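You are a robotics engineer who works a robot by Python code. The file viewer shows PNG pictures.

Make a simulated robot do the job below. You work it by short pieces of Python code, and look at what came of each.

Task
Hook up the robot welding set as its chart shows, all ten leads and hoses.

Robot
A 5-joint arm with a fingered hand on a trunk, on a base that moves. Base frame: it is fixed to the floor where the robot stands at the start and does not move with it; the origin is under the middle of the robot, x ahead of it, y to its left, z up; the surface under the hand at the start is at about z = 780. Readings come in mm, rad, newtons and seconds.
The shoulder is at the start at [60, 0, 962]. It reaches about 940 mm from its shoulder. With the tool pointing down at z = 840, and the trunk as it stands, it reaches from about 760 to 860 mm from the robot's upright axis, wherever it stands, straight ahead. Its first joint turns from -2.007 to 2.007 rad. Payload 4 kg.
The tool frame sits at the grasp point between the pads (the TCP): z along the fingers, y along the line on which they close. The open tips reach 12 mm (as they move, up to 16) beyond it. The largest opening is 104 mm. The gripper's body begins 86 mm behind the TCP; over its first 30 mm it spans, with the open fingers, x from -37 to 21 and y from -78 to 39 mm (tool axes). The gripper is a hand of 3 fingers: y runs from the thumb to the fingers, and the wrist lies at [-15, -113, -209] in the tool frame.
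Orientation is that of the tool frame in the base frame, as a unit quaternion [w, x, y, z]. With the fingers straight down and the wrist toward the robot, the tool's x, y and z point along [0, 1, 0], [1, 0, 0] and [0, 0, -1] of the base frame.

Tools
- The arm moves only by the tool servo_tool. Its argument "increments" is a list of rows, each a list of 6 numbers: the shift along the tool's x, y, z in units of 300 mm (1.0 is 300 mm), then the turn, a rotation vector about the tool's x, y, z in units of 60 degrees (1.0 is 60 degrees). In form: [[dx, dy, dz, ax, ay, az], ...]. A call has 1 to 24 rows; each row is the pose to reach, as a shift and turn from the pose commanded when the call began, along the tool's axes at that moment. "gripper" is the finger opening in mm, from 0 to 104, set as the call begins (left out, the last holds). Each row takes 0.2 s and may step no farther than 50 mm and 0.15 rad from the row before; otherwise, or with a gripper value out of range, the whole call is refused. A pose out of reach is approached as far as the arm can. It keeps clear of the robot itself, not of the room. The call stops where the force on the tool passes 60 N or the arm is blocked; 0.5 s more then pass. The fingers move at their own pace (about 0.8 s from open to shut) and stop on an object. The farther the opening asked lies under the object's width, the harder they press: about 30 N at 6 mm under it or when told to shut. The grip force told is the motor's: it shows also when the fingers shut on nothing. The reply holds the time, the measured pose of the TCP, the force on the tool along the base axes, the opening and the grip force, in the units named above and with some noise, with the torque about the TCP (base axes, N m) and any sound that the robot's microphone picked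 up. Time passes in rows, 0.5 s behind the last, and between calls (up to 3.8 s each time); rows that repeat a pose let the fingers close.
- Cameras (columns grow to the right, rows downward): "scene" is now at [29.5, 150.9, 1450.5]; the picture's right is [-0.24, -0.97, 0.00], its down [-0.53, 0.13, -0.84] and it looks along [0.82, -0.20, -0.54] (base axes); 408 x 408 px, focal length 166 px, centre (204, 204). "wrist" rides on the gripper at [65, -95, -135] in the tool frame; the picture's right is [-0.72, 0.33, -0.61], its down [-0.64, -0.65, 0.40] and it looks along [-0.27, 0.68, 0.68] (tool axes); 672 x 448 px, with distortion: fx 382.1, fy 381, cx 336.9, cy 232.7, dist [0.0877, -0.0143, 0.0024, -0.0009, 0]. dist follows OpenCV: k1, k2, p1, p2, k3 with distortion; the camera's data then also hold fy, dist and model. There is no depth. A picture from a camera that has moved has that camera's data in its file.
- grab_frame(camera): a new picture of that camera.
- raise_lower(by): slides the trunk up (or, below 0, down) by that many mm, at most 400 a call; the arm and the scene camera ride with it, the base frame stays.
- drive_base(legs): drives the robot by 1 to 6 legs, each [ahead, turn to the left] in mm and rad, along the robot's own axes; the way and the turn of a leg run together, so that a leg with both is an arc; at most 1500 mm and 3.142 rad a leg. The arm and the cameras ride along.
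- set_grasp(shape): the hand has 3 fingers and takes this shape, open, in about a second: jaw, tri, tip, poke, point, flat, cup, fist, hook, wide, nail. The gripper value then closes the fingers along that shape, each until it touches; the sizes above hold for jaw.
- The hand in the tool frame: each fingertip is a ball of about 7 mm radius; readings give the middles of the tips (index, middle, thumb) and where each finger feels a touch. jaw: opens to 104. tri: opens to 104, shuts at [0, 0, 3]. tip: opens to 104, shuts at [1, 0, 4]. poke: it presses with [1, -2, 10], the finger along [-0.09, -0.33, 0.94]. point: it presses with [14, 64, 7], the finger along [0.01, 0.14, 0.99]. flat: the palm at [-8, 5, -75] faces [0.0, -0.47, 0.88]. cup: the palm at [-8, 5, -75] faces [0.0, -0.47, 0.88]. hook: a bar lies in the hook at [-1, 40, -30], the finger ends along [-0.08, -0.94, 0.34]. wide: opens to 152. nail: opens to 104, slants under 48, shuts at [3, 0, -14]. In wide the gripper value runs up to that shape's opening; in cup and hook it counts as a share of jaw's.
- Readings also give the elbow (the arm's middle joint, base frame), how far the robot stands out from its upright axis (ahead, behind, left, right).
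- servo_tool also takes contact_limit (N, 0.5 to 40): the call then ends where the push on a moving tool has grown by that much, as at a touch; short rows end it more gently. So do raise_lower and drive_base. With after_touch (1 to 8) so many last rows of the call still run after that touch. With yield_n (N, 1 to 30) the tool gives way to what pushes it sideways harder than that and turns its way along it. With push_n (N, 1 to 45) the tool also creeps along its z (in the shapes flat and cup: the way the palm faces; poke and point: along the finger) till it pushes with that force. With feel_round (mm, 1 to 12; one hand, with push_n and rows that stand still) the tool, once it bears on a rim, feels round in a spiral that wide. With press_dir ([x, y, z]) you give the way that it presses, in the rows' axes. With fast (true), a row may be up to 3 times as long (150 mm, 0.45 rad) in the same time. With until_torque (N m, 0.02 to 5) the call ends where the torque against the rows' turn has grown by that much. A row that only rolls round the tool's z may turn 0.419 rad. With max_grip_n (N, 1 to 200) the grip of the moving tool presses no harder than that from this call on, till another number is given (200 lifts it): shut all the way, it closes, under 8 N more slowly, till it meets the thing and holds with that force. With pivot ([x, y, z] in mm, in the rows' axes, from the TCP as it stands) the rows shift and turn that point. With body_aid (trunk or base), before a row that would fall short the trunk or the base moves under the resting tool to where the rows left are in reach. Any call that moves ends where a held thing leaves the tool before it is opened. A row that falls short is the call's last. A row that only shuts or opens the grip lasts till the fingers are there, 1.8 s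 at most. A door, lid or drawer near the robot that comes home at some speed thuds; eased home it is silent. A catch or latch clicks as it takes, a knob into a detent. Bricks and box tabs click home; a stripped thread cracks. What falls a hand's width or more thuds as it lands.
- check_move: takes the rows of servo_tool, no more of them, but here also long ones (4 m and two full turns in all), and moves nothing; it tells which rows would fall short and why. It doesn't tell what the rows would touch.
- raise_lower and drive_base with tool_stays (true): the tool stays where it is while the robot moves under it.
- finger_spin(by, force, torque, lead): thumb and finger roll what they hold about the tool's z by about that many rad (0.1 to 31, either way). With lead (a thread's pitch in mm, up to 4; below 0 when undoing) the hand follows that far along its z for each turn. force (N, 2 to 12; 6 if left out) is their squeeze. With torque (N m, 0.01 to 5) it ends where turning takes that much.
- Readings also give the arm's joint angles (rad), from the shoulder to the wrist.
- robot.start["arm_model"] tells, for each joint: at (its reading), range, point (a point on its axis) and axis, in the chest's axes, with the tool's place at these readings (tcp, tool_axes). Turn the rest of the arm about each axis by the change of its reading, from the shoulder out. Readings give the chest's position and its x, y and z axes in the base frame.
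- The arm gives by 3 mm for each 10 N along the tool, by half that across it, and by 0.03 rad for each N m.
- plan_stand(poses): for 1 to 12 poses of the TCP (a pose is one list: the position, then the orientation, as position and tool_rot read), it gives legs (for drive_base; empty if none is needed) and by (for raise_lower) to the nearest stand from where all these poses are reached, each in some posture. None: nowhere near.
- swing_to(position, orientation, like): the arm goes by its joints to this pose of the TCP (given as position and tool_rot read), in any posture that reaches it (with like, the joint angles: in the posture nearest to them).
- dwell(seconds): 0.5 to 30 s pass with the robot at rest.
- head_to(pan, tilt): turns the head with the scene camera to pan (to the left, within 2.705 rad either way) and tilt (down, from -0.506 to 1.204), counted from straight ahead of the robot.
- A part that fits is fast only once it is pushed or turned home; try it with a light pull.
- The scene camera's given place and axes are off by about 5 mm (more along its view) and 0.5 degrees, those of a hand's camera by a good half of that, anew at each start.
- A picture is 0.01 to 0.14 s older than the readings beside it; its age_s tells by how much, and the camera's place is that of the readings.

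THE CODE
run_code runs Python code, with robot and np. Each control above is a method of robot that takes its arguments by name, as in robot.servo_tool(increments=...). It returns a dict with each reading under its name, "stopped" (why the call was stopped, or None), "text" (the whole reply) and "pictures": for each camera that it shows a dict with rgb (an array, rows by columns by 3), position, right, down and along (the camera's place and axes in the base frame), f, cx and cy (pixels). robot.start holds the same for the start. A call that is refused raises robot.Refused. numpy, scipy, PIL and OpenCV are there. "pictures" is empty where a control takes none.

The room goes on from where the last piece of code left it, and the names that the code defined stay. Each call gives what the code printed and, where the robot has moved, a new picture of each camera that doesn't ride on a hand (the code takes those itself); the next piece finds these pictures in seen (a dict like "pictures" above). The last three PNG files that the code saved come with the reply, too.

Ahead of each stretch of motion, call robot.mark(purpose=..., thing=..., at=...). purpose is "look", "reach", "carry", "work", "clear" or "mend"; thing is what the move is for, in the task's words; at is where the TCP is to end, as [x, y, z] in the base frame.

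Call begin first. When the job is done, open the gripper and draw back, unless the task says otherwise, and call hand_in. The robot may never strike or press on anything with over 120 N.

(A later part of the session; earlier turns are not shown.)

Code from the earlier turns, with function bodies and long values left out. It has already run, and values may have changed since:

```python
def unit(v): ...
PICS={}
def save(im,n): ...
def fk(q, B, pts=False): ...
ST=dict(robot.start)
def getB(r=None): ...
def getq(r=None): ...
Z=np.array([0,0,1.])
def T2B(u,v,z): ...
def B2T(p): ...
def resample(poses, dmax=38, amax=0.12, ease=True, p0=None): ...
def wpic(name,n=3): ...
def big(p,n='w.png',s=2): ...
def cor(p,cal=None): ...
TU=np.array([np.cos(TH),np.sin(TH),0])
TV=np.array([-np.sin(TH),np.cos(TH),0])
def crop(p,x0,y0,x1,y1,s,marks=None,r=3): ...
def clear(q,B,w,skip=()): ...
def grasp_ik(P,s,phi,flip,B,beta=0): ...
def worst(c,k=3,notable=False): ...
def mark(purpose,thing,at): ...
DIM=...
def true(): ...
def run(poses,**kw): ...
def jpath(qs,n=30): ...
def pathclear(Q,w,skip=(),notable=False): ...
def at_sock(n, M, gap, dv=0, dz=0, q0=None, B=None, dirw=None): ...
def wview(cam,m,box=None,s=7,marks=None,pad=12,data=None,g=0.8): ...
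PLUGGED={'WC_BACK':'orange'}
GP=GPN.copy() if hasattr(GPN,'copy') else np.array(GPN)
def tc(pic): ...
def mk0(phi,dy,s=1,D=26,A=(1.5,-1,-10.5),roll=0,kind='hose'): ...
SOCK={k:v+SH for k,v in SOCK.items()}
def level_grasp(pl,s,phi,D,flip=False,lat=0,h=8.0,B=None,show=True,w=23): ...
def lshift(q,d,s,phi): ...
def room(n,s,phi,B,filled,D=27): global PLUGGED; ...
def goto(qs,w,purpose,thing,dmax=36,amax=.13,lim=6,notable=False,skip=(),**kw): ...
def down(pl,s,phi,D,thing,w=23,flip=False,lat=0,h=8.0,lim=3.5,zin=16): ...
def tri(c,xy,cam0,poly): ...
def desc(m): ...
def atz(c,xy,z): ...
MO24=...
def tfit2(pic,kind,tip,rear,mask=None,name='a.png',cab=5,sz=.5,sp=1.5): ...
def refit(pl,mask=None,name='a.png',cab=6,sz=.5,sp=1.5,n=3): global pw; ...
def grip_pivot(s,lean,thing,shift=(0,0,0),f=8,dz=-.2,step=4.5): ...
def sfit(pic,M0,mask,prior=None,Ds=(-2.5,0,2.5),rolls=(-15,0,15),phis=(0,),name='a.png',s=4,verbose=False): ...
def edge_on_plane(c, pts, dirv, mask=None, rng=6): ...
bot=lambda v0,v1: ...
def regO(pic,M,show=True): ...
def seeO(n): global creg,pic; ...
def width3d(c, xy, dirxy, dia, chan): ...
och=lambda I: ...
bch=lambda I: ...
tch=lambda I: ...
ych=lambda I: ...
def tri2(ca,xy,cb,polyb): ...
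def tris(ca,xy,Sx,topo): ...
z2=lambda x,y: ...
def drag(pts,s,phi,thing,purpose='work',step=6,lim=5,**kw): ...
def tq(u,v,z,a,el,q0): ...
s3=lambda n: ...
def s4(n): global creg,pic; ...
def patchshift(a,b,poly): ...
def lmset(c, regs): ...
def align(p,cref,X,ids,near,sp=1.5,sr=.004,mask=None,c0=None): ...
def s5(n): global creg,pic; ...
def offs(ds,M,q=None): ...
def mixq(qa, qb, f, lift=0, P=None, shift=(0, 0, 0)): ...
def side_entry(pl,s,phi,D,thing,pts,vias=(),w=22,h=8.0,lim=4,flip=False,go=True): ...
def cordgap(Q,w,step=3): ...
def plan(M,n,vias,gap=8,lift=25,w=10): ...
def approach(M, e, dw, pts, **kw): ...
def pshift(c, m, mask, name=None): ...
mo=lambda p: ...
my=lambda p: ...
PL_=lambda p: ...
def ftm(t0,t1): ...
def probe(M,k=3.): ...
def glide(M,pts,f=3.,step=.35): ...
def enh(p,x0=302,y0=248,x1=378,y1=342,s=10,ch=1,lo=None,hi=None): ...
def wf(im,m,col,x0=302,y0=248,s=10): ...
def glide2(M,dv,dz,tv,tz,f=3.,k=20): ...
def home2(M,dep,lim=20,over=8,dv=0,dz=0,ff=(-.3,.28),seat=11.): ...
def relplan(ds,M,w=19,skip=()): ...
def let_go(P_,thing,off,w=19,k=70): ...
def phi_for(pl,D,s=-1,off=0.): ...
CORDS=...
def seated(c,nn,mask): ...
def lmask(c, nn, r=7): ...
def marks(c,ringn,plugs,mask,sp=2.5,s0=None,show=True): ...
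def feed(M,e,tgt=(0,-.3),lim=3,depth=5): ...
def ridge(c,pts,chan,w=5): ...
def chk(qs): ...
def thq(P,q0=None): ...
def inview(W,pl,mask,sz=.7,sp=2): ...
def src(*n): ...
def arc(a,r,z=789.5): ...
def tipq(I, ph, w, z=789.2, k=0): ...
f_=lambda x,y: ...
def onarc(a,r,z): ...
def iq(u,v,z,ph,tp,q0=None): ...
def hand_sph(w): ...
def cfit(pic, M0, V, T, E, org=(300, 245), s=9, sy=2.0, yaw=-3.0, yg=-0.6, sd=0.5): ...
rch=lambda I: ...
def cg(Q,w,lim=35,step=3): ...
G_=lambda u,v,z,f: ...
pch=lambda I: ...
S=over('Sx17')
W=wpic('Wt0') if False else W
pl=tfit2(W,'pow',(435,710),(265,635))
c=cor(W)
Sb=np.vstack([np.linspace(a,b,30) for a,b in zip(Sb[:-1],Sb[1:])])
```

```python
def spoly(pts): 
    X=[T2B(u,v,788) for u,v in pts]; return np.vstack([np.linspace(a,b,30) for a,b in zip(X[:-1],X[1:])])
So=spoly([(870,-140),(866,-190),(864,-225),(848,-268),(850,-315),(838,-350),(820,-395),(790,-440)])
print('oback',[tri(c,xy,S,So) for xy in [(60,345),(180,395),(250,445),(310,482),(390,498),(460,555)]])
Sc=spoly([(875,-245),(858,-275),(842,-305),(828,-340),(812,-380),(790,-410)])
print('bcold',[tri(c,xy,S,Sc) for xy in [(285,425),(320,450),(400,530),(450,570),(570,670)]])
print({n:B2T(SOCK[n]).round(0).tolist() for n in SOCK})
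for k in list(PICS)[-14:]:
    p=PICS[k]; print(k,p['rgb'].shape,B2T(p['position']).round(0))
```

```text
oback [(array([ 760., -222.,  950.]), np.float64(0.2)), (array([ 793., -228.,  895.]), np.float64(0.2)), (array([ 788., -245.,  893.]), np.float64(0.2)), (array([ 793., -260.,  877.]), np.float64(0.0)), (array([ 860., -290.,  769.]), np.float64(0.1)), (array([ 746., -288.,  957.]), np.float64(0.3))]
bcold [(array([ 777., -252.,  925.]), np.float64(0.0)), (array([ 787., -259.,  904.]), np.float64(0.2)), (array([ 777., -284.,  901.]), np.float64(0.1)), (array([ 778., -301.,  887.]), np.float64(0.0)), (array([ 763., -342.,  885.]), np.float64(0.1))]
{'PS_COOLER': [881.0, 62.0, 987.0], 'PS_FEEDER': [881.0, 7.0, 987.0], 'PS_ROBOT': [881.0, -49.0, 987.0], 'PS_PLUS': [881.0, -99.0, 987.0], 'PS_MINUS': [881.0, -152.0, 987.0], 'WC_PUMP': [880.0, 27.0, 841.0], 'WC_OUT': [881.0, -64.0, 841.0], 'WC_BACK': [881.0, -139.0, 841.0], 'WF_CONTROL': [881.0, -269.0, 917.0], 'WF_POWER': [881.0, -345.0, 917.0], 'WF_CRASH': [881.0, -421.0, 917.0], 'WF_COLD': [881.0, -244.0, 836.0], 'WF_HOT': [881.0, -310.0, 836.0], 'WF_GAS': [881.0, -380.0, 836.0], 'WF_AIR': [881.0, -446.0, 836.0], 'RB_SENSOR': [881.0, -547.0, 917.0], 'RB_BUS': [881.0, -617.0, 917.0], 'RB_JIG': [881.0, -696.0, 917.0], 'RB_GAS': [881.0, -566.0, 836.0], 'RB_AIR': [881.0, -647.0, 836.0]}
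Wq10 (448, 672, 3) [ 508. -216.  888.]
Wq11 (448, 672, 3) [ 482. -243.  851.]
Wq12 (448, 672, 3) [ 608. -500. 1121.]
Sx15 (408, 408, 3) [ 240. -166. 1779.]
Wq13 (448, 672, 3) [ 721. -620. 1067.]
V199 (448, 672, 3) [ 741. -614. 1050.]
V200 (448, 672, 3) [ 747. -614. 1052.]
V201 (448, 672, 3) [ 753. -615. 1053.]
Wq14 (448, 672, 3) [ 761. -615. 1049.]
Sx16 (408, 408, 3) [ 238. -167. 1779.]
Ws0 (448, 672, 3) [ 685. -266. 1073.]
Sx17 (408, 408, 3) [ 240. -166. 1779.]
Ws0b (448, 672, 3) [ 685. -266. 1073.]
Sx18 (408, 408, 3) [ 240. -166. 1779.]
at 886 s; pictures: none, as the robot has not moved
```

```python
for nm,L in (('oback',[(60,345),(180,395),(250,445),(310,482),(390,498),(460,555)]),('bcold',[(285,425),(320,450),(400,530),(450,570),(570,670)]),('ohot',[(482,535),(520,605),(580,655)])):
    for xy in L: print(nm,xy,[tuple(int(a) for a in atz(c,xy,z)) for z in (795,815,835,855)])
for uv in [(864,-225),(848,-268),(842,-305),(850,-315)]:
    X=T2B(*uv,788); a=S['position']; print(uv,[B2T(a+(X-a)*(z-a[2])/(788-a[2])).round(0).tolist() for z in (795,815,835,855)])
save(crop(W,0,130,340,380,4),'a.png')
```

```text
oback (60, 345) [(855, -172, 795), (843, -179, 815), (831, -185, 835), (818, -191, 855)]
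oback (180, 395) [(854, -209, 795), (842, -213, 815), (830, -216, 835), (817, -220, 855)]
oback (250, 445) [(845, -236, 795), (833, -238, 815), (822, -240, 835), (810, -242, 855)]
oback (310, 482) [(839, -259, 795), (828, -259, 815), (817, -260, 835), (806, -260, 855)]
oback (390, 498) [(845, -288, 795), (834, -286, 815), (822, -284, 835), (810, -282, 855)]
oback (460, 555) [(832, -321, 795), (822, -317, 815), (811, -313, 835), (800, -309, 855)]
bcold (285, 425) [(859, -242, 795), (846, -244, 815), (834, -245, 835), (821, -247, 855)]
bcold (320, 450) [(854, -257, 795), (842, -258, 815), (830, -258, 835), (817, -258, 855)]
bcold (400, 530) [(834, -296, 795), (823, -293, 815), (812, -291, 835), (801, -289, 855)]
bcold (450, 570) [(825, -319, 795), (815, -315, 815), (804, -311, 835), (794, -307, 855)]
bcold (570, 670) [(801, -378, 795), (793, -370, 815), (784, -362, 835), (776, -354, 855)]
ohot (482, 535) [(845, -327, 795), (833, -322, 815), (822, -318, 835), (810, -313, 855)]
ohot (520, 605) [(821, -351, 795), (811, -344, 815), (801, -338, 835), (791, -332, 855)]
ohot (580, 655) [(809, -381, 795), (800, -373, 815), (791, -365, 835), (782, -356, 855)]
(864, -225) [[860.0, -225.0, 795.0], [847.0, -223.0, 815.0], [834.0, -222.0, 835.0], [822.0, -221.0, 855.0]]
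(848, -268) [[844.0, -267.0, 795.0], [831.0, -265.0, 815.0], [819.0, -263.0, 835.0], [807.0, -261.0, 855.0]]
(842, -305) [[838.0, -304.0, 795.0], [826.0, -301.0, 815.0], [813.0, -298.0, 835.0], [801.0, -296.0, 855.0]]
(850, -315) [[846.0, -314.0, 795.0], [833.0, -311.0, 815.0], [821.0, -308.0, 835.0], [809.0, -305.0, 855.0]]
at 886 s; pictures: a.png
```

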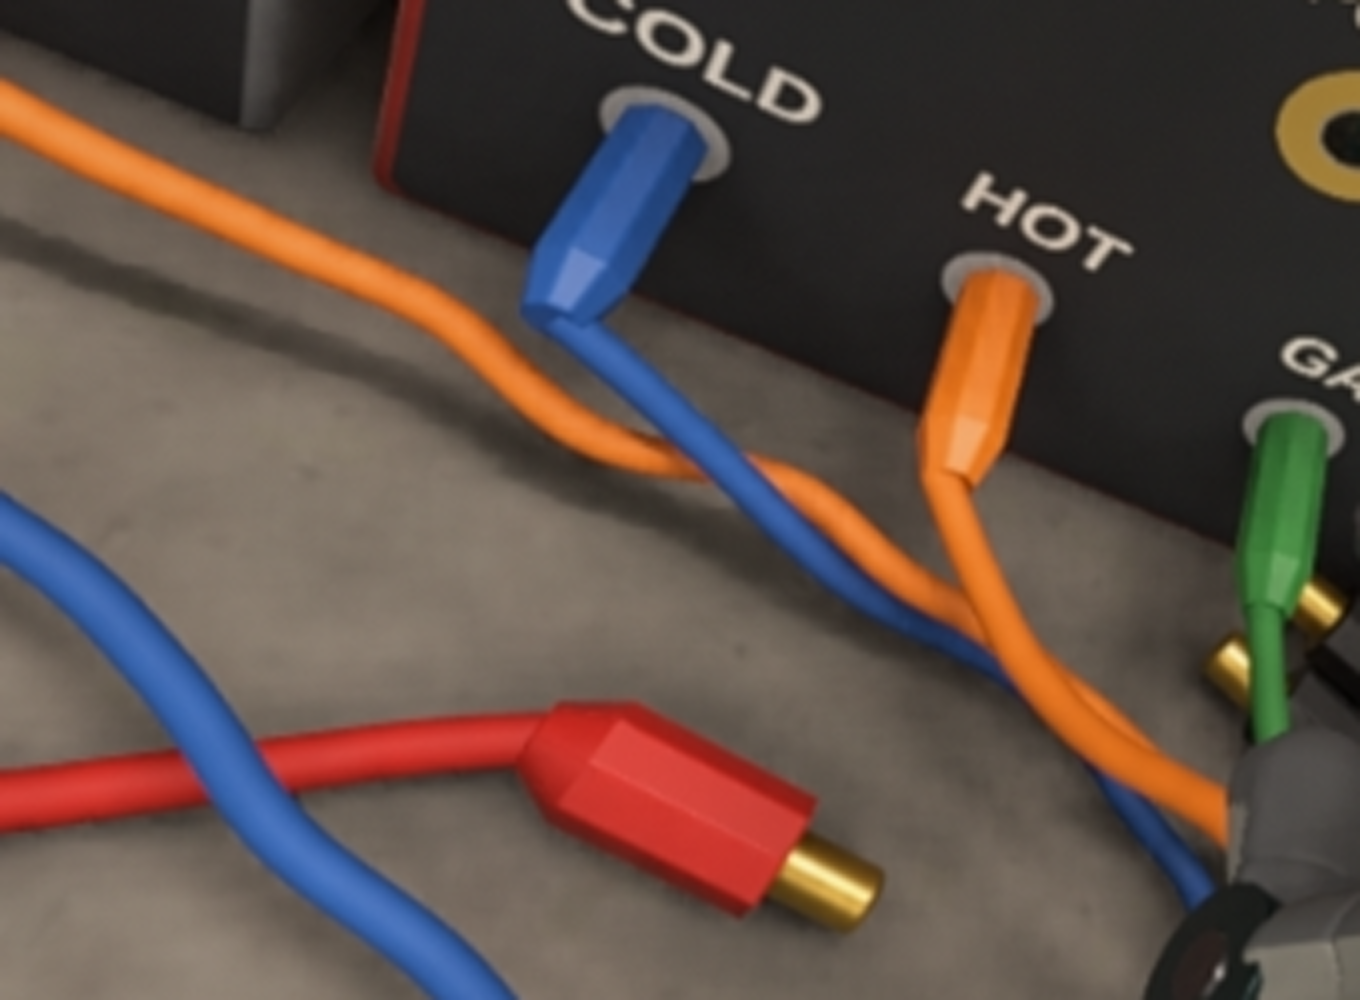

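```python
CORDS['blue']=([(835,-65,836),(823,-95,832),(805,-154,826),(776,-206,829),(761,-228,833),(741,-253,843),(726,-282,843),(711,-303,847),(700,-345,868),(689,-375,881),(694,-388,874),(715,-410,830)],3.5)
CORDS['bcold']=([(835,-244,836),(832,-258,830),(823,-293,815),(820,-317,805),(800,-376,797)],3.5)
CORDS['oback']=([(835,-139,841),(840,-180,820),(845,-212,810),(840,-237,803),(836,-259,800),(842,-288,800),(829,-320,800),(815,-370,800)],3.5)
CORDS['ohot']=([(835,-310,836),(824,-319,831),(806,-341,825),(796,-369,825)],3.5)
CORDS['redA']=([(785,-268,790),(777,-251,786),(759,-217,786),(738,-175,786),(715,-115,786),(690,-65,790)],4.5)
CORDS.pop('pur1',None)
B=getB(); ph=phi_for(pl,26); print(ph)
qg=level_grasp(pl,-1,ph,26,w=27); print(cg(qg[None],27))
for f in (0,10,20,28): print(f,room('WF_POWER',-1,f,B,list(PLUGGED),29))
P0=B2T(fk(qg,B)[0]+fk(qg,B)[1]@GP); print(P0)
for sh in ((0,0),(8,-10),(5,-20),(-5,-20),(-10,-30)):
    q=G_(P0[0]+sh[0],P0[1]+sh[1],P0[2],30); print(sh,cg(q[None],21,15),worst(clear(q,B,21),3))
for dz in (20,40,60,80,110):
    q=G_(P0[0],P0[1],P0[2]+dz,ph); print(dz,cg(q[None],27,15),worst(clear(q,B,27),3))
```

```text
-8.090270453988879
phi -8.090270453988879 e 0.0 off -0.0 q [ 0.31  1.32  1.89 -0.73  0.23] own (-2.6, 14) [('WF_HOT', 11.1, 8), ('WF_COLD', 36.4, 9)]
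{'blue': ((-2.1, 33), 0), 'redA': ((16.4, 24), 0), 'oback': ((5.9, 4), 0), 'pur2': ((17.5, 54), 0), 'bcold': ((-10.3, 6), 0), 'ohot': ((3.9, 22), 0)}
0 (np.float64(2.4551688529198446e-11), [('WF', -10.0, 36), ('chart', 17.6, 46)], np.float64(-37.00678246178703))
10 (np.float64(5.380861464985358e-13), [('WF', 2.0, 36), ('chart', 34.6, 46)], np.float64(-37.62604611317422))
20 (np.float64(8.134246793723472e-12), [('WF', 13.3, 19), ('WF_CRASH', 44.1, 27)], np.float64(-39.09463041874854))
28 (np.float64(3.8853977190256333e-13), [('WF', 16.5, 19), ('WF_CRASH', 44.8, 27)], np.float64(-40.966432011793884))
[ 780.57  -287.908  791.215]
(0, 0) {'blue': ((-10.1, 34), 0), 'redA': ((1.8, 0), 0), 'pur2': ((1.5, 54), 0), 'bcold': ((10.4, 19), 0)} [('table', 3.1, 0), ('WF_COLD', 28.3, 6), ('WF_HOT', 38.0, 20)]
(8, -10) {'blue': ((-1.4, 35), 0), 'redA': ((14.9, 0), 0), 'oback': ((10.9, 4), 0), 'pur2': ((-5.5, 54), 0), 'bcold': ((-0.7, 19), 0)} [('table', 3.1, 0), ('WF_COLD', 23.7, 8), ('WF_HOT', 25.3, 20)]
(5, -20) {'blue': ((0.4, 35), 0), 'pur2': ((-4.4, 54), 0), 'bcold': ((-0.8, 19), 0)} [('table', 3.1, 0), ('WF_HOT', 21.6, 20), ('WF_COLD', 29.9, 8)]
(-5, -20) {'blue': ((-7.1, 35), 0), 'redA': ((9.0, 5), 0), 'pur2': ((-0.4, 54), 0), 'bcold': ((9.1, 19), 0)} [('table', 3.1, 0), ('WF_HOT', 30.2, 20), ('WF_COLD', 37.7, 6)]
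(-10, -30) {'blue': ((-6.7, 35), 0), 'redA': ((12.1, 6), 0), 'pur2': ((1.0, 54), 0), 'bcold': ((12.9, 19), 0)} [('table', 3.1, 0), ('WF_HOT', 31.8, 20), ('WF_COLD', 46.3, 6)]
20 {'blue': ((-3.0, 32), 0), 'oback': ((13.3, 2), 0), 'bcold': ((-7.1, 2), 0), 'ohot': ((6.8, 6), 0)} [('WF_HOT', 6.4, 6), ('table', 23.3, 0), ('WF_COLD', 36.0, 6)]
40 {'blue': ((0.2, 27), 0), 'bcold': ((9.4, 2), 0), 'ohot': ((9.8, 2), 0)} [('WF_HOT', 9.9, 4), ('WF_COLD', 38.7, 4), ('table', 43.3, 0)]
60 {'blue': ((9.0, 27), 0)} [('WF_HOT', 17.1, 2), ('WF_COLD', 42.9, 2), ('WF', 49.1, 6)]
80 {} [('WF_HOT', 31.9, 2), ('WF', 49.1, 6), ('WF_COLD', 52.4, 2)]
110 {} [('WF', 49.1, 6), ('WF_HOT', 58.7, 2), ('WF_COLD', 73.3, 1)]
at 886 s; pictures: none, as the robot has not moved
```

```python
ph=-3.; qg=level_grasp(pl,-1,ph,26,w=27)
qs=[lshift(qg,Z*90-TU*3,-1,ph),lshift(qg,Z*42-TU*2,-1,ph)]
print(cg(jpath(qs)[1],27,15)); print(chk(qs) if False else '')
r=goto(qs,27,'reach','red lead plug',dmax=34)
W=wpic('Ws1'); big(W); FITKW={}; pl2=inview(W,pl,MO24)
```

```text
phi -3.0 e 0.0 off 7.0 q [ 0.3   1.31  1.89 -0.71  0.09] own (-1.0, 14) [('WF_HOT', 15.0, 22), ('WF_COLD', 29.3, 9)]
{'blue': ((-0.2, 27), 60), 'bcold': ((10.0, 2), 60), 'ohot': ((14.7, 2), 60)}

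path [('WF_HOT', 14.3, (2, 60)), ('WF_COLD', 34.1, (5, 60)), ('table', 45.2, (0, 60))]
t 887.3 stop None T [ 777.5 -288.6  817.7] F [0.4 0.4 0.6] w 27.3 ff 0.0 q [ 0.3   1.19  2.   -0.69  0.09]
0.56 mid [ 778.8 -296.4  790.6] ang -102.2 pitch 0.7 tip [ 771. -333.  791.] tail [ 784. -271.  790.] D 28.1 axis [-0.9  2.7 28. ] yaw -7.8
at 887 s; pictures: scene, w.png, a.png
```

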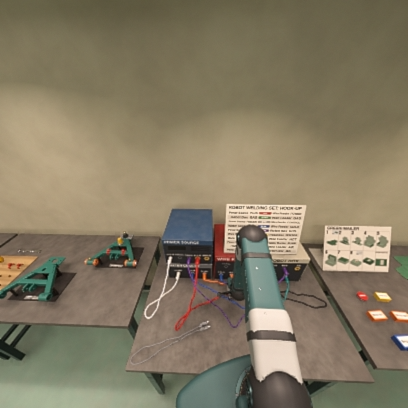

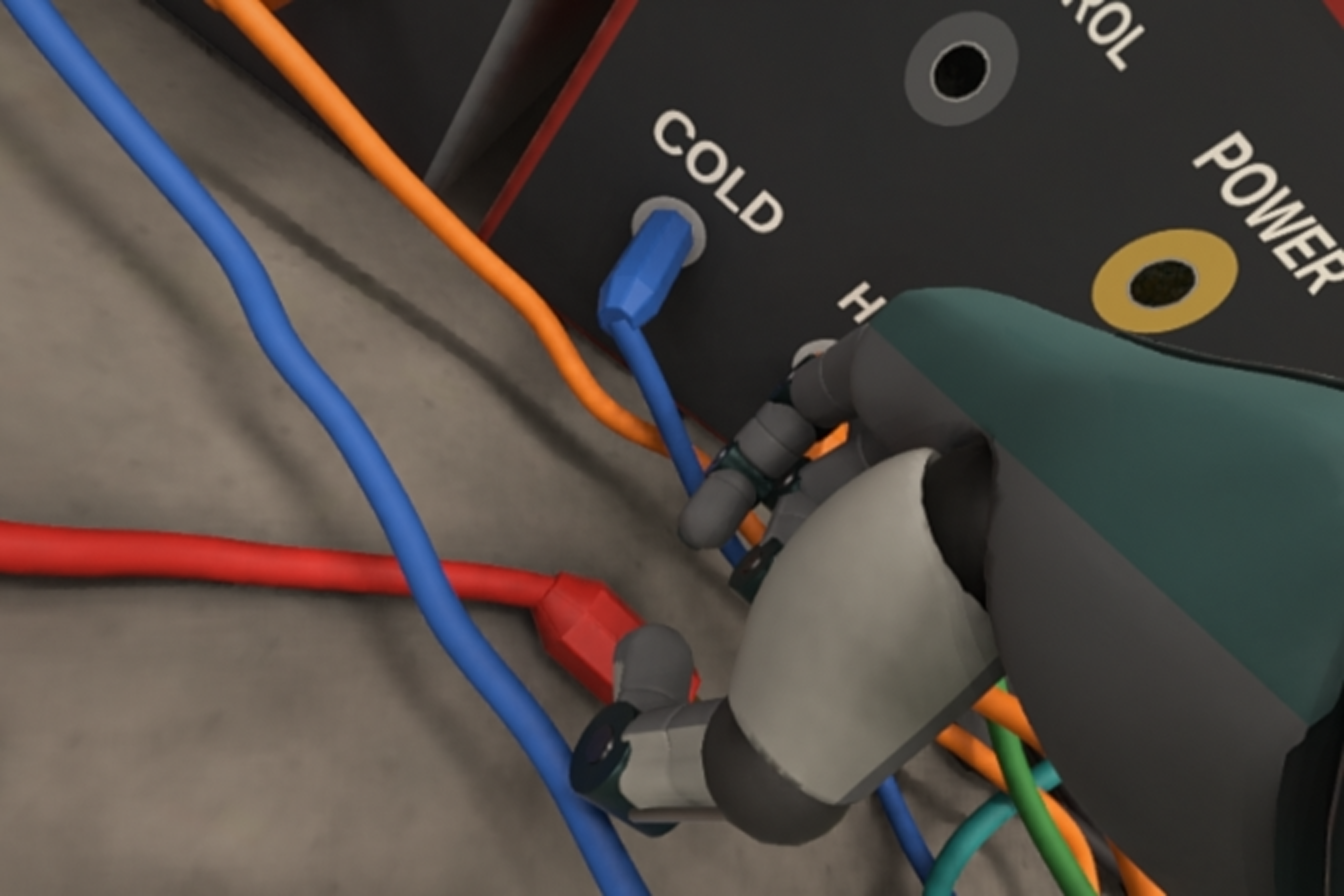

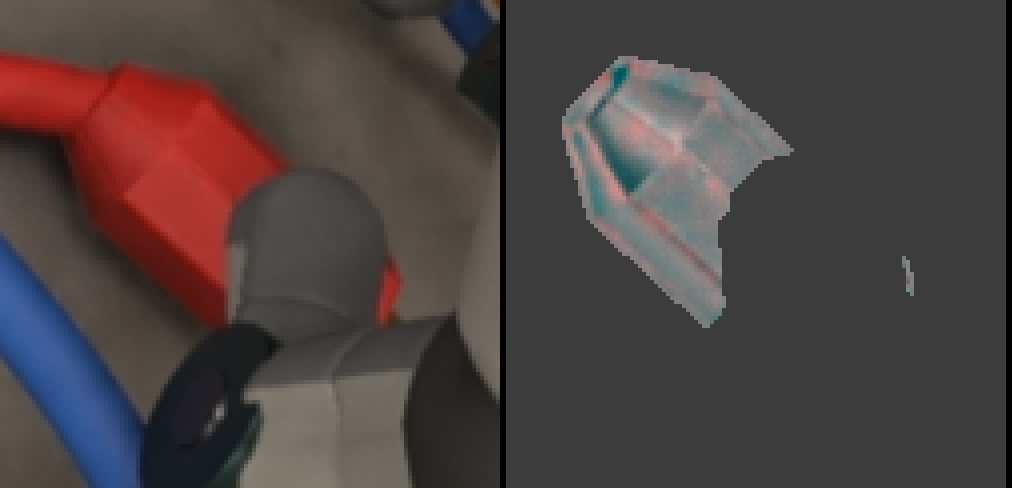

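```python
pl3=(pl[0]*.35+pl2[0]*.65,unit(pl[1]+pl2[1]),pl2[2],pl2[3]); print(desc(pl3))
qg=down(pl3,-1,-3.,25.5,'red lead plug',w=27,lim=3.5,zin=20)
W=wpic('Ws2'); big(W); pl4=inview(W,pl3,MO24)
```

```text
mid [ 779.  -295.5  790.7] ang -102.0 pitch 0.5 tip [ 771. -332.  791.] tail [ 784. -270.  791.]
phi -3.0 e 0.0 off 7.0 q [ 0.3   1.31  1.89 -0.71  0.09] own (-1.1, 14) [('WF_HOT', 14.2, 8), ('WF_COLD', 31.5, 9)]
path [('WF_HOT', 9.6, (6, 45)), ('table', 13.4, (0, 60)), ('WF_COLD', 31.1, (8, 58))]
own (-2.9, 14)
t 890.1 stop None T [ 782.2 -292.2  779.3] F [-0.3 -0.4  1. ] w 27.3 ff 0.1 q [ 0.3   1.31  1.89 -0.71  0.09]
left [-1.5  0.9 -2.2]
0.75 mid [ 780.5 -296.3  790.8] ang -101.6 pitch 1.1 tip [ 773. -333.  792.] tail [ 786. -271.  790.] D 25.4 axis [  2.   -0.7 -11.5] yaw -6.7
at 890 s; pictures: scene, w.png, a.png
```

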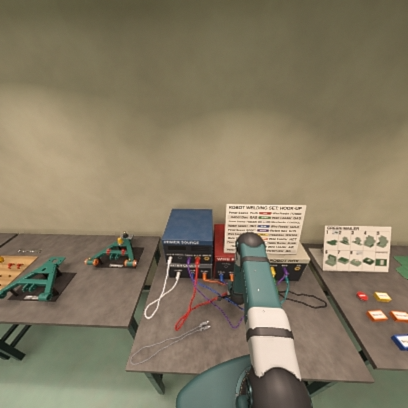

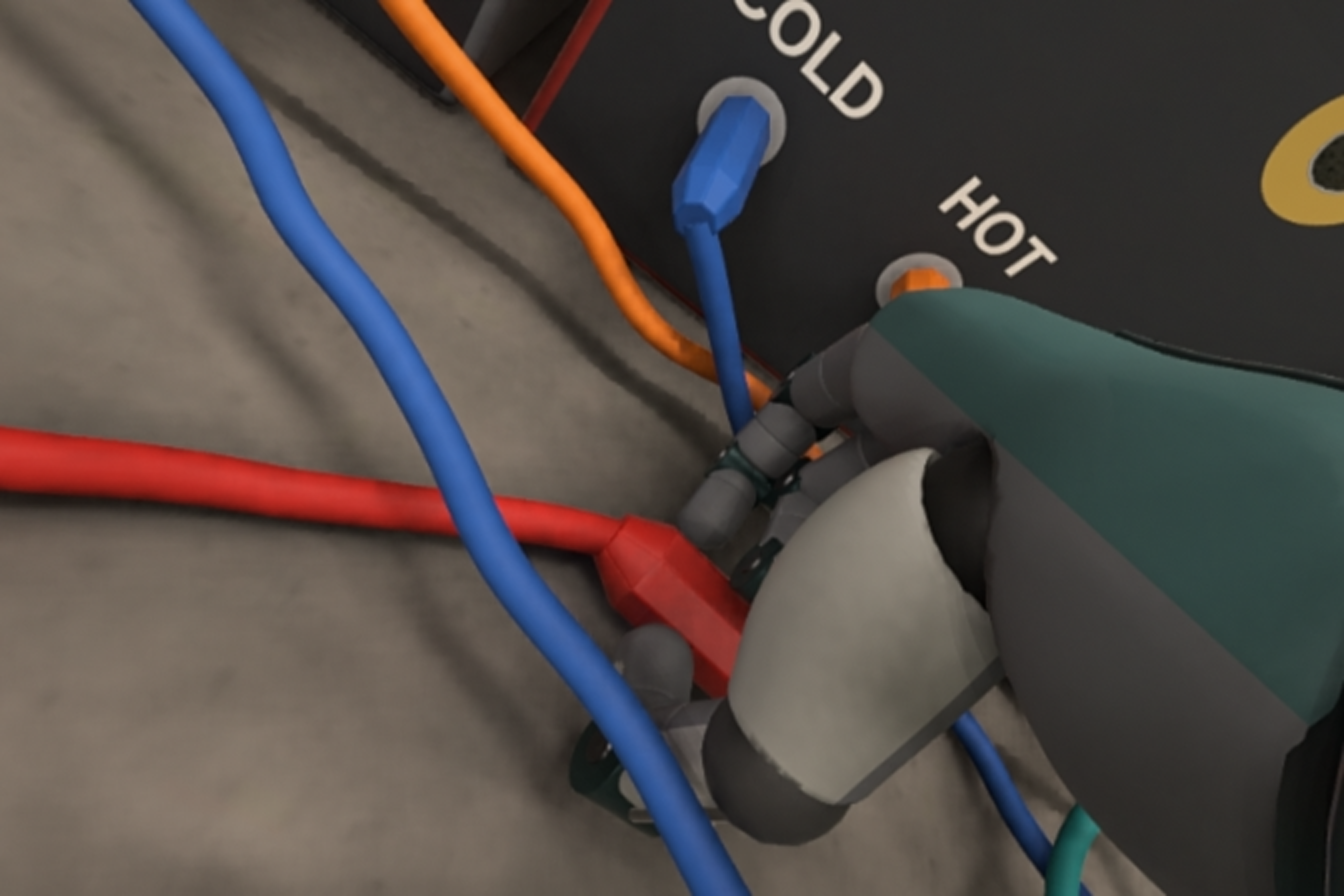

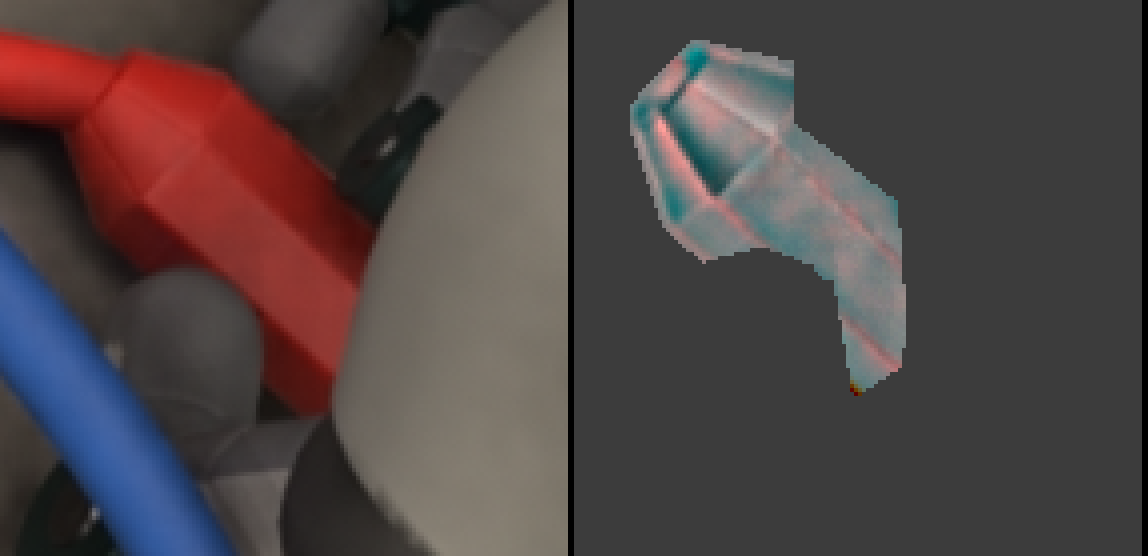

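```python
grip_pivot(-1,33,'red lead plug',shift=TU*3-TV*14,dz=0.)
W=wpic('Ws3'); big(W); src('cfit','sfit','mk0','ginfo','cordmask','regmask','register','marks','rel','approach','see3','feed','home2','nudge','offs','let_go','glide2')
```

```text
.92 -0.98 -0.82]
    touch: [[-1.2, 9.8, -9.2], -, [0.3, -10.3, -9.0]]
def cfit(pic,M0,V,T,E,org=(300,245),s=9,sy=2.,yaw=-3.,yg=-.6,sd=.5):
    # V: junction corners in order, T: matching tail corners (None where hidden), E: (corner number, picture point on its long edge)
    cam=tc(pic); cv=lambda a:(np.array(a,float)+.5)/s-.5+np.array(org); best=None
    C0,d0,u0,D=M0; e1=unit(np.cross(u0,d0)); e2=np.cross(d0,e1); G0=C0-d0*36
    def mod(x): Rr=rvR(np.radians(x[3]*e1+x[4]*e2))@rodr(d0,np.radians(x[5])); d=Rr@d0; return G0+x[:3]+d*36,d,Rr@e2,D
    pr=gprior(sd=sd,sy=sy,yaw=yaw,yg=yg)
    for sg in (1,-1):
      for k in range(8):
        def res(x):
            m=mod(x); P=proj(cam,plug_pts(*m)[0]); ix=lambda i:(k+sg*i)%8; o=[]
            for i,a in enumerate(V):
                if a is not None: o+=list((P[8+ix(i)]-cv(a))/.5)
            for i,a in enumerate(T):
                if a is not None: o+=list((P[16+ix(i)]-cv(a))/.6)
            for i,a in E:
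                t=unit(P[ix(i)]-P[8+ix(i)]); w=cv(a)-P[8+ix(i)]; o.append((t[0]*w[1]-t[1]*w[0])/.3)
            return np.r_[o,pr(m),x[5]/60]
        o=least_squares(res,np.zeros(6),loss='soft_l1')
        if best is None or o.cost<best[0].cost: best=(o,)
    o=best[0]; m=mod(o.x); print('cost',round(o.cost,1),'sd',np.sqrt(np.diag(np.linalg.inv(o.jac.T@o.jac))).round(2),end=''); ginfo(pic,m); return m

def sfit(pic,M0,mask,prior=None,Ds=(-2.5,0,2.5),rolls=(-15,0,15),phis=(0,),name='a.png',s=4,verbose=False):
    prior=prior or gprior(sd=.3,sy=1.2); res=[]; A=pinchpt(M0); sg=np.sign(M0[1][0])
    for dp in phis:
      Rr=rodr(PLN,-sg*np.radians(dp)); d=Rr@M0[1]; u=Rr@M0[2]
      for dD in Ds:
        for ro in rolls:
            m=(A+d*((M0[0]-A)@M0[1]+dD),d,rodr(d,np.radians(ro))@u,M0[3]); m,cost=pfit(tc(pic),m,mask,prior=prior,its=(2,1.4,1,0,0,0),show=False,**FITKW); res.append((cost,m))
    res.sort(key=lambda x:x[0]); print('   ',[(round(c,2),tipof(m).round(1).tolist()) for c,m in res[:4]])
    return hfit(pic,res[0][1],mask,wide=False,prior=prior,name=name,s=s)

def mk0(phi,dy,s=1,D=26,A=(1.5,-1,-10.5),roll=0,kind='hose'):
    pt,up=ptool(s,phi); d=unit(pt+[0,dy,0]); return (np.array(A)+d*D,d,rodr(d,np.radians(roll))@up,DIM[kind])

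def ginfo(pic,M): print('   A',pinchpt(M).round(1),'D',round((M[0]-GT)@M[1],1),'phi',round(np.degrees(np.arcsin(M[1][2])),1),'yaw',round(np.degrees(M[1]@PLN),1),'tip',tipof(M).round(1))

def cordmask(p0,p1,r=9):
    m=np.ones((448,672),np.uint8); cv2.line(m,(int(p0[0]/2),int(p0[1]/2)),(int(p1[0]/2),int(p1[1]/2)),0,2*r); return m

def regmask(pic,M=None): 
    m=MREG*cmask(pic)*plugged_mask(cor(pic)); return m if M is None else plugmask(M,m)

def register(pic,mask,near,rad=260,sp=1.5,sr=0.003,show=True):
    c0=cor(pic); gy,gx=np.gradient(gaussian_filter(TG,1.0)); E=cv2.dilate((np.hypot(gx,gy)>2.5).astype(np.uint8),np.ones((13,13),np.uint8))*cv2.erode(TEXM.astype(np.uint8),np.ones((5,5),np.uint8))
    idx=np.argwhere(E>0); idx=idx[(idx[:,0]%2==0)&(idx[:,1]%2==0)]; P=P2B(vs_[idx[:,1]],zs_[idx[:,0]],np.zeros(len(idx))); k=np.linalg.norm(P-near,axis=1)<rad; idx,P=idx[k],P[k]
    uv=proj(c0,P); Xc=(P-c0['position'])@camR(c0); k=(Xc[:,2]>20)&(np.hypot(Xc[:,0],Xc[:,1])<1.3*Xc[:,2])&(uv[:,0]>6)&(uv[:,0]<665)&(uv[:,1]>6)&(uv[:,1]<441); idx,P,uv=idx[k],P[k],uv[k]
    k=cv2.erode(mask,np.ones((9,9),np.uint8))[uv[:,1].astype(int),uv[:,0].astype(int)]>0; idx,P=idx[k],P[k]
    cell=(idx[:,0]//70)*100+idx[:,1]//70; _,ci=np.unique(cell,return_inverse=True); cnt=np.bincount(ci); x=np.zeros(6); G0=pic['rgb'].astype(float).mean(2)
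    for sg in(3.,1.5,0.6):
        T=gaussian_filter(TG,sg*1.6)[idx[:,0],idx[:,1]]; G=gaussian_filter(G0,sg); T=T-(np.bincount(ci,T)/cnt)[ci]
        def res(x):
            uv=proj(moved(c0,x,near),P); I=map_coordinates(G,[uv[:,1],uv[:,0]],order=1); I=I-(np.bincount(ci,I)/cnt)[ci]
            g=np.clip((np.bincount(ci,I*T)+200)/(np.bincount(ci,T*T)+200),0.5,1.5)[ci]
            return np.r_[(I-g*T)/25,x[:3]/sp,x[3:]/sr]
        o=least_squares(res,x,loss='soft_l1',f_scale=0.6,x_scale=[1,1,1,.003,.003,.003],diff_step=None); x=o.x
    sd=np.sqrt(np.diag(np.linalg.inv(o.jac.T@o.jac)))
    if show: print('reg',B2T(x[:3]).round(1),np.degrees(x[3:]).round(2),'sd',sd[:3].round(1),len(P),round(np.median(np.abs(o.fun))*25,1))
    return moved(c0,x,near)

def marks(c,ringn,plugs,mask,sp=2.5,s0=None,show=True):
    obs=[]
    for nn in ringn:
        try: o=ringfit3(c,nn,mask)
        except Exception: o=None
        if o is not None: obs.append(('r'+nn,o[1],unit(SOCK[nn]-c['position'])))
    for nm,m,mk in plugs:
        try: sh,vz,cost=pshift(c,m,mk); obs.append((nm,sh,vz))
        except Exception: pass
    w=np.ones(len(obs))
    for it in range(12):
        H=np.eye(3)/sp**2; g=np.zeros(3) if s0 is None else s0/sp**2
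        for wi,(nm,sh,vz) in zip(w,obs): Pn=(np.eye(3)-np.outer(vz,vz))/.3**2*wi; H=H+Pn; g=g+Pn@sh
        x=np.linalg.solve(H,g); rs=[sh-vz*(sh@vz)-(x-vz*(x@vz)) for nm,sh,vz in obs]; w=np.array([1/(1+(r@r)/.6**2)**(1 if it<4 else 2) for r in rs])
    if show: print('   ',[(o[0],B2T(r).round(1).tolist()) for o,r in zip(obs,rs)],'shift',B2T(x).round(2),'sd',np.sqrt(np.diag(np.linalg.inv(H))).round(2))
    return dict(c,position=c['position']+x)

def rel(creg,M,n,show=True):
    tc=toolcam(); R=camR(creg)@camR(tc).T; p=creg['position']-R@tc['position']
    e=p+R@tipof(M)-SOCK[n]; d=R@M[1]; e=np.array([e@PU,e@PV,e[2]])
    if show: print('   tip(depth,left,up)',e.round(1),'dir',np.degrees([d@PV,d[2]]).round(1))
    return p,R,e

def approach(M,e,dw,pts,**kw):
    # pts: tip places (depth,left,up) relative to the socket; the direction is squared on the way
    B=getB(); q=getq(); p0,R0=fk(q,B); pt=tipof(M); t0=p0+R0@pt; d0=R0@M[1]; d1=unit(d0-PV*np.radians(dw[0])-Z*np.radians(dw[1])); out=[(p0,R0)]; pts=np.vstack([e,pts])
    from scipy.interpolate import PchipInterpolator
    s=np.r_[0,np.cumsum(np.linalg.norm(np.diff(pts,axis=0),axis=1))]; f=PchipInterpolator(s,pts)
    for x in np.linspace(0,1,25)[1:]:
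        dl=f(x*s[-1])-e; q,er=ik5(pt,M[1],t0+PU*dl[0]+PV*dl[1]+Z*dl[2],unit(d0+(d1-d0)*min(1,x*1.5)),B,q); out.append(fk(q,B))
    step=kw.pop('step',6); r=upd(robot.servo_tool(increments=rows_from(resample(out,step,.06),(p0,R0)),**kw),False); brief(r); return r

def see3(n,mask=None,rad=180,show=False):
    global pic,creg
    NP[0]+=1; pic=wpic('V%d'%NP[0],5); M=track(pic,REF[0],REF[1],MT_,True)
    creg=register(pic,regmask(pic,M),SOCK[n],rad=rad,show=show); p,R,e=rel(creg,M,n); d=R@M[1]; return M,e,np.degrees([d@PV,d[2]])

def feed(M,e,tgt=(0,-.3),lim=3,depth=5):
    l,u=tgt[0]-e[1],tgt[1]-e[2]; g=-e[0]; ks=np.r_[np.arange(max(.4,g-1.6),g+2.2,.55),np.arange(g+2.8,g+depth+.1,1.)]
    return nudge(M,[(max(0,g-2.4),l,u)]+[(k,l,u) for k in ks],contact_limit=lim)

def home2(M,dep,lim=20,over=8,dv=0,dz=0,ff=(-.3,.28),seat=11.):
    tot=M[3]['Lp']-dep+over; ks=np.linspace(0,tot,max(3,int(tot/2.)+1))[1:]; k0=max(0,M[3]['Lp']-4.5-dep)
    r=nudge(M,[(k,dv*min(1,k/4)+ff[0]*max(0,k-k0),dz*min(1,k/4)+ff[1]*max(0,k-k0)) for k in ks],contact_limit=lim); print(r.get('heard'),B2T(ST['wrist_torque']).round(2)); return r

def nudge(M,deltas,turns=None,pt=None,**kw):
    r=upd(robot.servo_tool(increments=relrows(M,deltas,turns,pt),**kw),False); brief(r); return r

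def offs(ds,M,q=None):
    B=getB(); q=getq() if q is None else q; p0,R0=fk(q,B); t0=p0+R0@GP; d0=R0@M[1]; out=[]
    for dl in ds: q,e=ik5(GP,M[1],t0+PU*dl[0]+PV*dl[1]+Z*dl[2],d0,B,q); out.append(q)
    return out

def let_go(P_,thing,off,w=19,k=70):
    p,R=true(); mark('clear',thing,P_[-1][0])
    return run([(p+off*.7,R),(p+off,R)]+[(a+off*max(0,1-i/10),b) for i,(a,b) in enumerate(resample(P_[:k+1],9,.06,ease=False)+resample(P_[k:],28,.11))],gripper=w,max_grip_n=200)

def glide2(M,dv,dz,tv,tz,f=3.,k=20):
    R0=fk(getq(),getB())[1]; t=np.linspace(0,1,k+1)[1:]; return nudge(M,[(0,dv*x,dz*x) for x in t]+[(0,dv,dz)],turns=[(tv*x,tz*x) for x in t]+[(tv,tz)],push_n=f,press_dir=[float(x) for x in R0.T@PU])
at 895 s; pictures: scene, w.png
```

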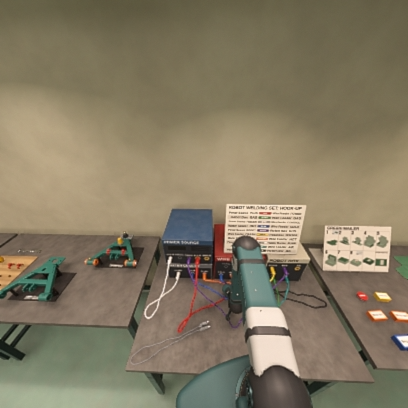

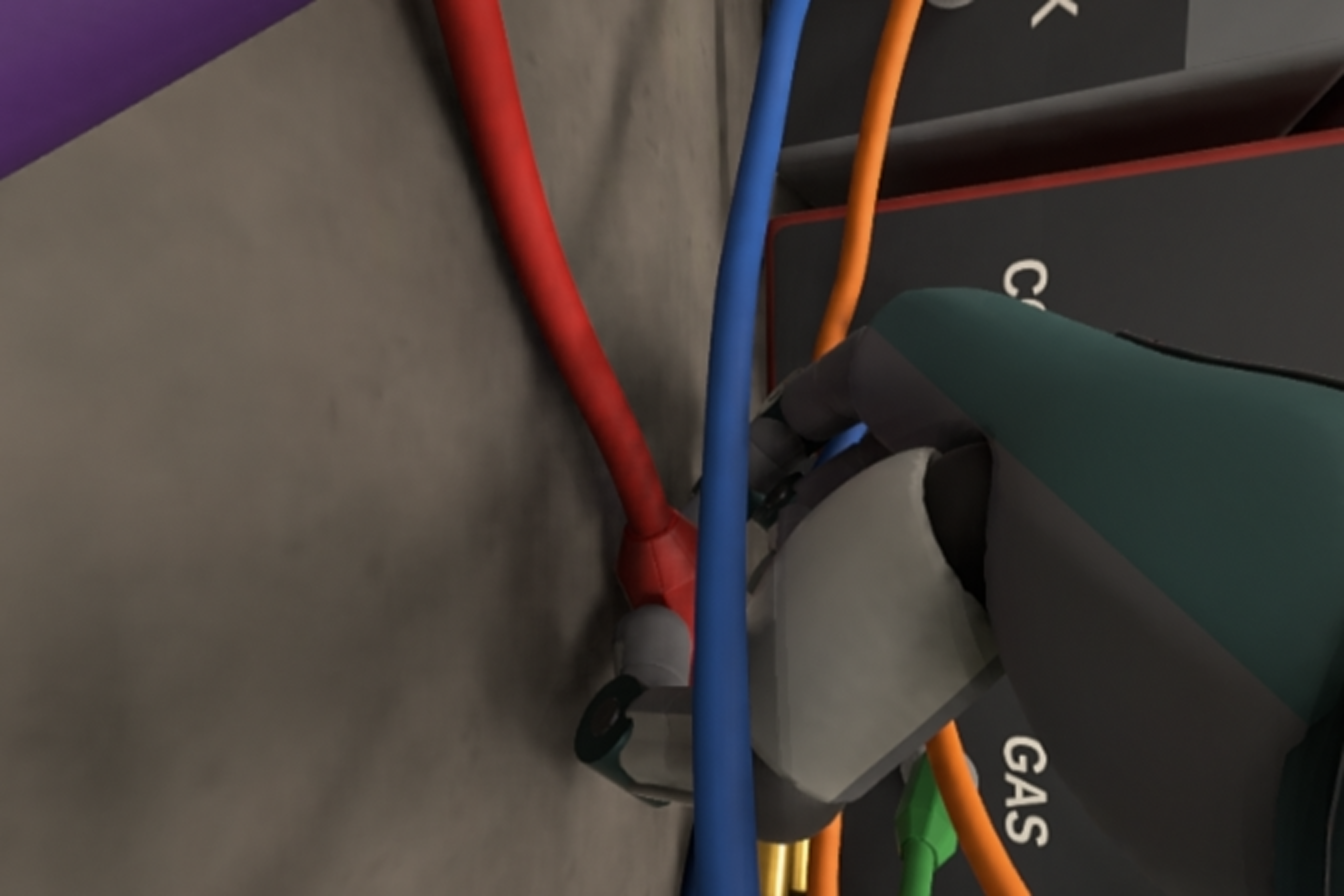

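```python
print(ST['text'][:900] if 'text' in ST else ST)
M=mk0(24,-.05,-1,29,A=(2.0,-.5,-11.5),kind='pow')
im=wview(tc(W),M,s=5); save(im,'a.png')
save(crop(W,300,245,390,355,9),'b.png')
p,R=true(); print(B2T(p+R@GP),B2T(cor(W)['position']))
```

```text
t: 894.6
position: [843.7, -84.8, 781.5]
tool_rot: [0.268, 0.312, 0.907, -0.09]
ft_force: [1.1, -0.3, 2.1]
mean force: [0.81, 0.21, 1.24]
wrist_torque: [0.02, 0.04, -0.03]
gripper_width: 15.4
finger_force: 30.4
shape: nail
fingertips: [[2.4, 14.9, -12.8], [-7.4, -1.9, -57.9], [3.7, -16.9, -15.4]]
touch: [[-1.2, 9.8, -9.2], -, [0.3, -10.3, -9.0]]
joint angles: [0.274, 1.368, 0.0, 1.918, 0.0, -0.983, -0.817]
elbow: [708.3, -109.8, 1323.8]
joints allow a turn about the tool's z of: [0.0, 0.0]
trunk travel left (down, up): [-803.0, 187.0]
robot x, y, heading: [330.8, -236.7, 0.562]
stands out: [563.0, 286.0, 326.0, 326.0]
chest position: [331.1, -238.5, 1290.4]
chest axes: [[0.8468, 0.5319, 0.0], [-0.5319, 0.8468, 0.0], [0.0, 0.0, 1.0]]
head pan, tilt: [-0.241, 0.574]
stops so far: 1, the hardest at 66 N
[ 782.951 -304.015  792.271] [ 628.905 -263.897  863.011]
at 895 s; pictures: a.png, b.png
```

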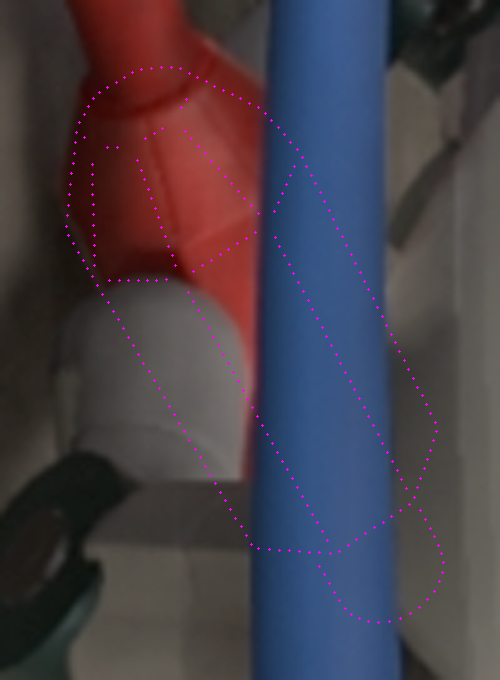

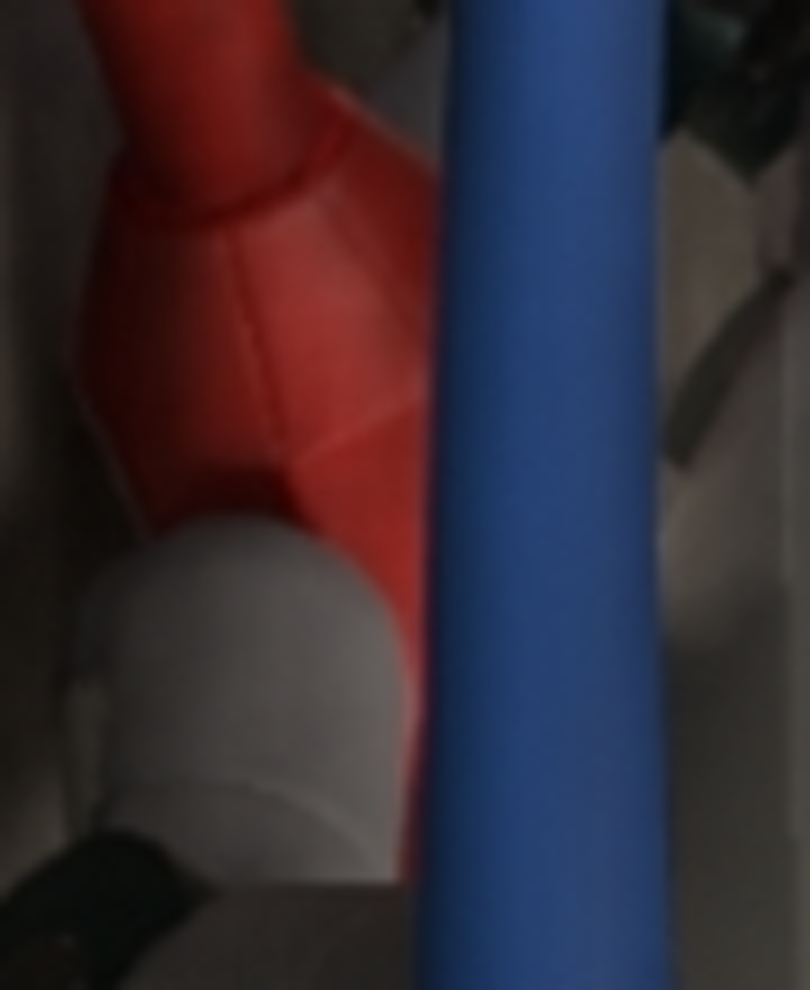

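```python
n='WF_POWER'; B=getB(); qa=getq()
qe=at_sock(n,M,23,dz=18)[0]; print(qe.round(2),B2T(fk(qe,B)[0]+fk(qe,B)[1]@GP).round(0),B2T(fk(qe,B)[0]+fk(qe,B)[1]@np.array([65,-95,-135])).round(0))
qs=[mixq(qa,qe,.02,P=(783,-306,822)),mixq(qa,qe,.2,P=(783,-316,875)),mixq(qa,qe,.62,P=(793,-334,922)),qe]
P_,Q=jpath(qs); print(pathclear(Q,16)); print(cg(Q,16,25))
for q in qs+[at_sock(n,M,-17.5)[0]]: print(cg(q[None],16,25),worst(clear(q,B,16),2))
```

```text
[ 0.31  0.89  1.91  0.04 -1.9 ] [ 810. -344.  937.] [ 709. -364. 1066.]
[('table', 5.0, (0, 0)), ('WF_HOT', 22.8, (19, 13)), ('WF_COLD', 26.7, (6, 14))]
{'blue': ((-5.3, 35), 0), 'redA': ((11.3, 4), 0), 'oback': ((20.5, 4), 0), 'pur2': ((-6.1, 54), 0), 'bcold': ((4.2, 19), 0), 'ohot': ((21.3, 19), 9)}
{'blue': ((13.4, 33), 0), 'pur2': ((21.8, 54), 0), 'bcold': ((7.3, 2), 0), 'ohot': ((21.9, 19), 0)} [('WF_HOT', 22.8, 19), ('WF_COLD', 26.7, 6)]
{} [('WF_HOT', 39.0, 2), ('WF_COLD', 52.2, 4)]
{} [('WF', 62.7, 19), ('WF_HOT', 66.1, 2)]
{} [('WF', 57.4, 19), ('WF_CRASH', 61.0, 25)]
{} [('WF', 16.9, 19), ('WF_CRASH', 45.8, 27)]
at 895 s; pictures: none, as the robot has not moved
```

```python
mark('carry','red lead plug to wire feeder POWER',fk(qe,B)[0]); r=run(resample(P_,26,.11)); print(ST['touch'])
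W=wpic('Ws4',5); big(W); save(crop(W,300,245,390,355,9),'b.png'); save(wview(tc(W),M,s=5),'a.png')
```

```text
t 897.8 stop None T [ 817.4 -350.9  926.2] F [-2.7  3.5 -7.3] w 13.4 ff 29.8 q [ 0.31  0.89  1.91  0.04 -1.9 ]
    touch: [[1.3, 10.4, -9.3], -, [2.1, -10.8, -8.3]]
[[1.3, 10.4, -9.3], None, [2.1, -10.8, -8.3]]
at 898 s; pictures: scene, w.png, b.png, a.png
```

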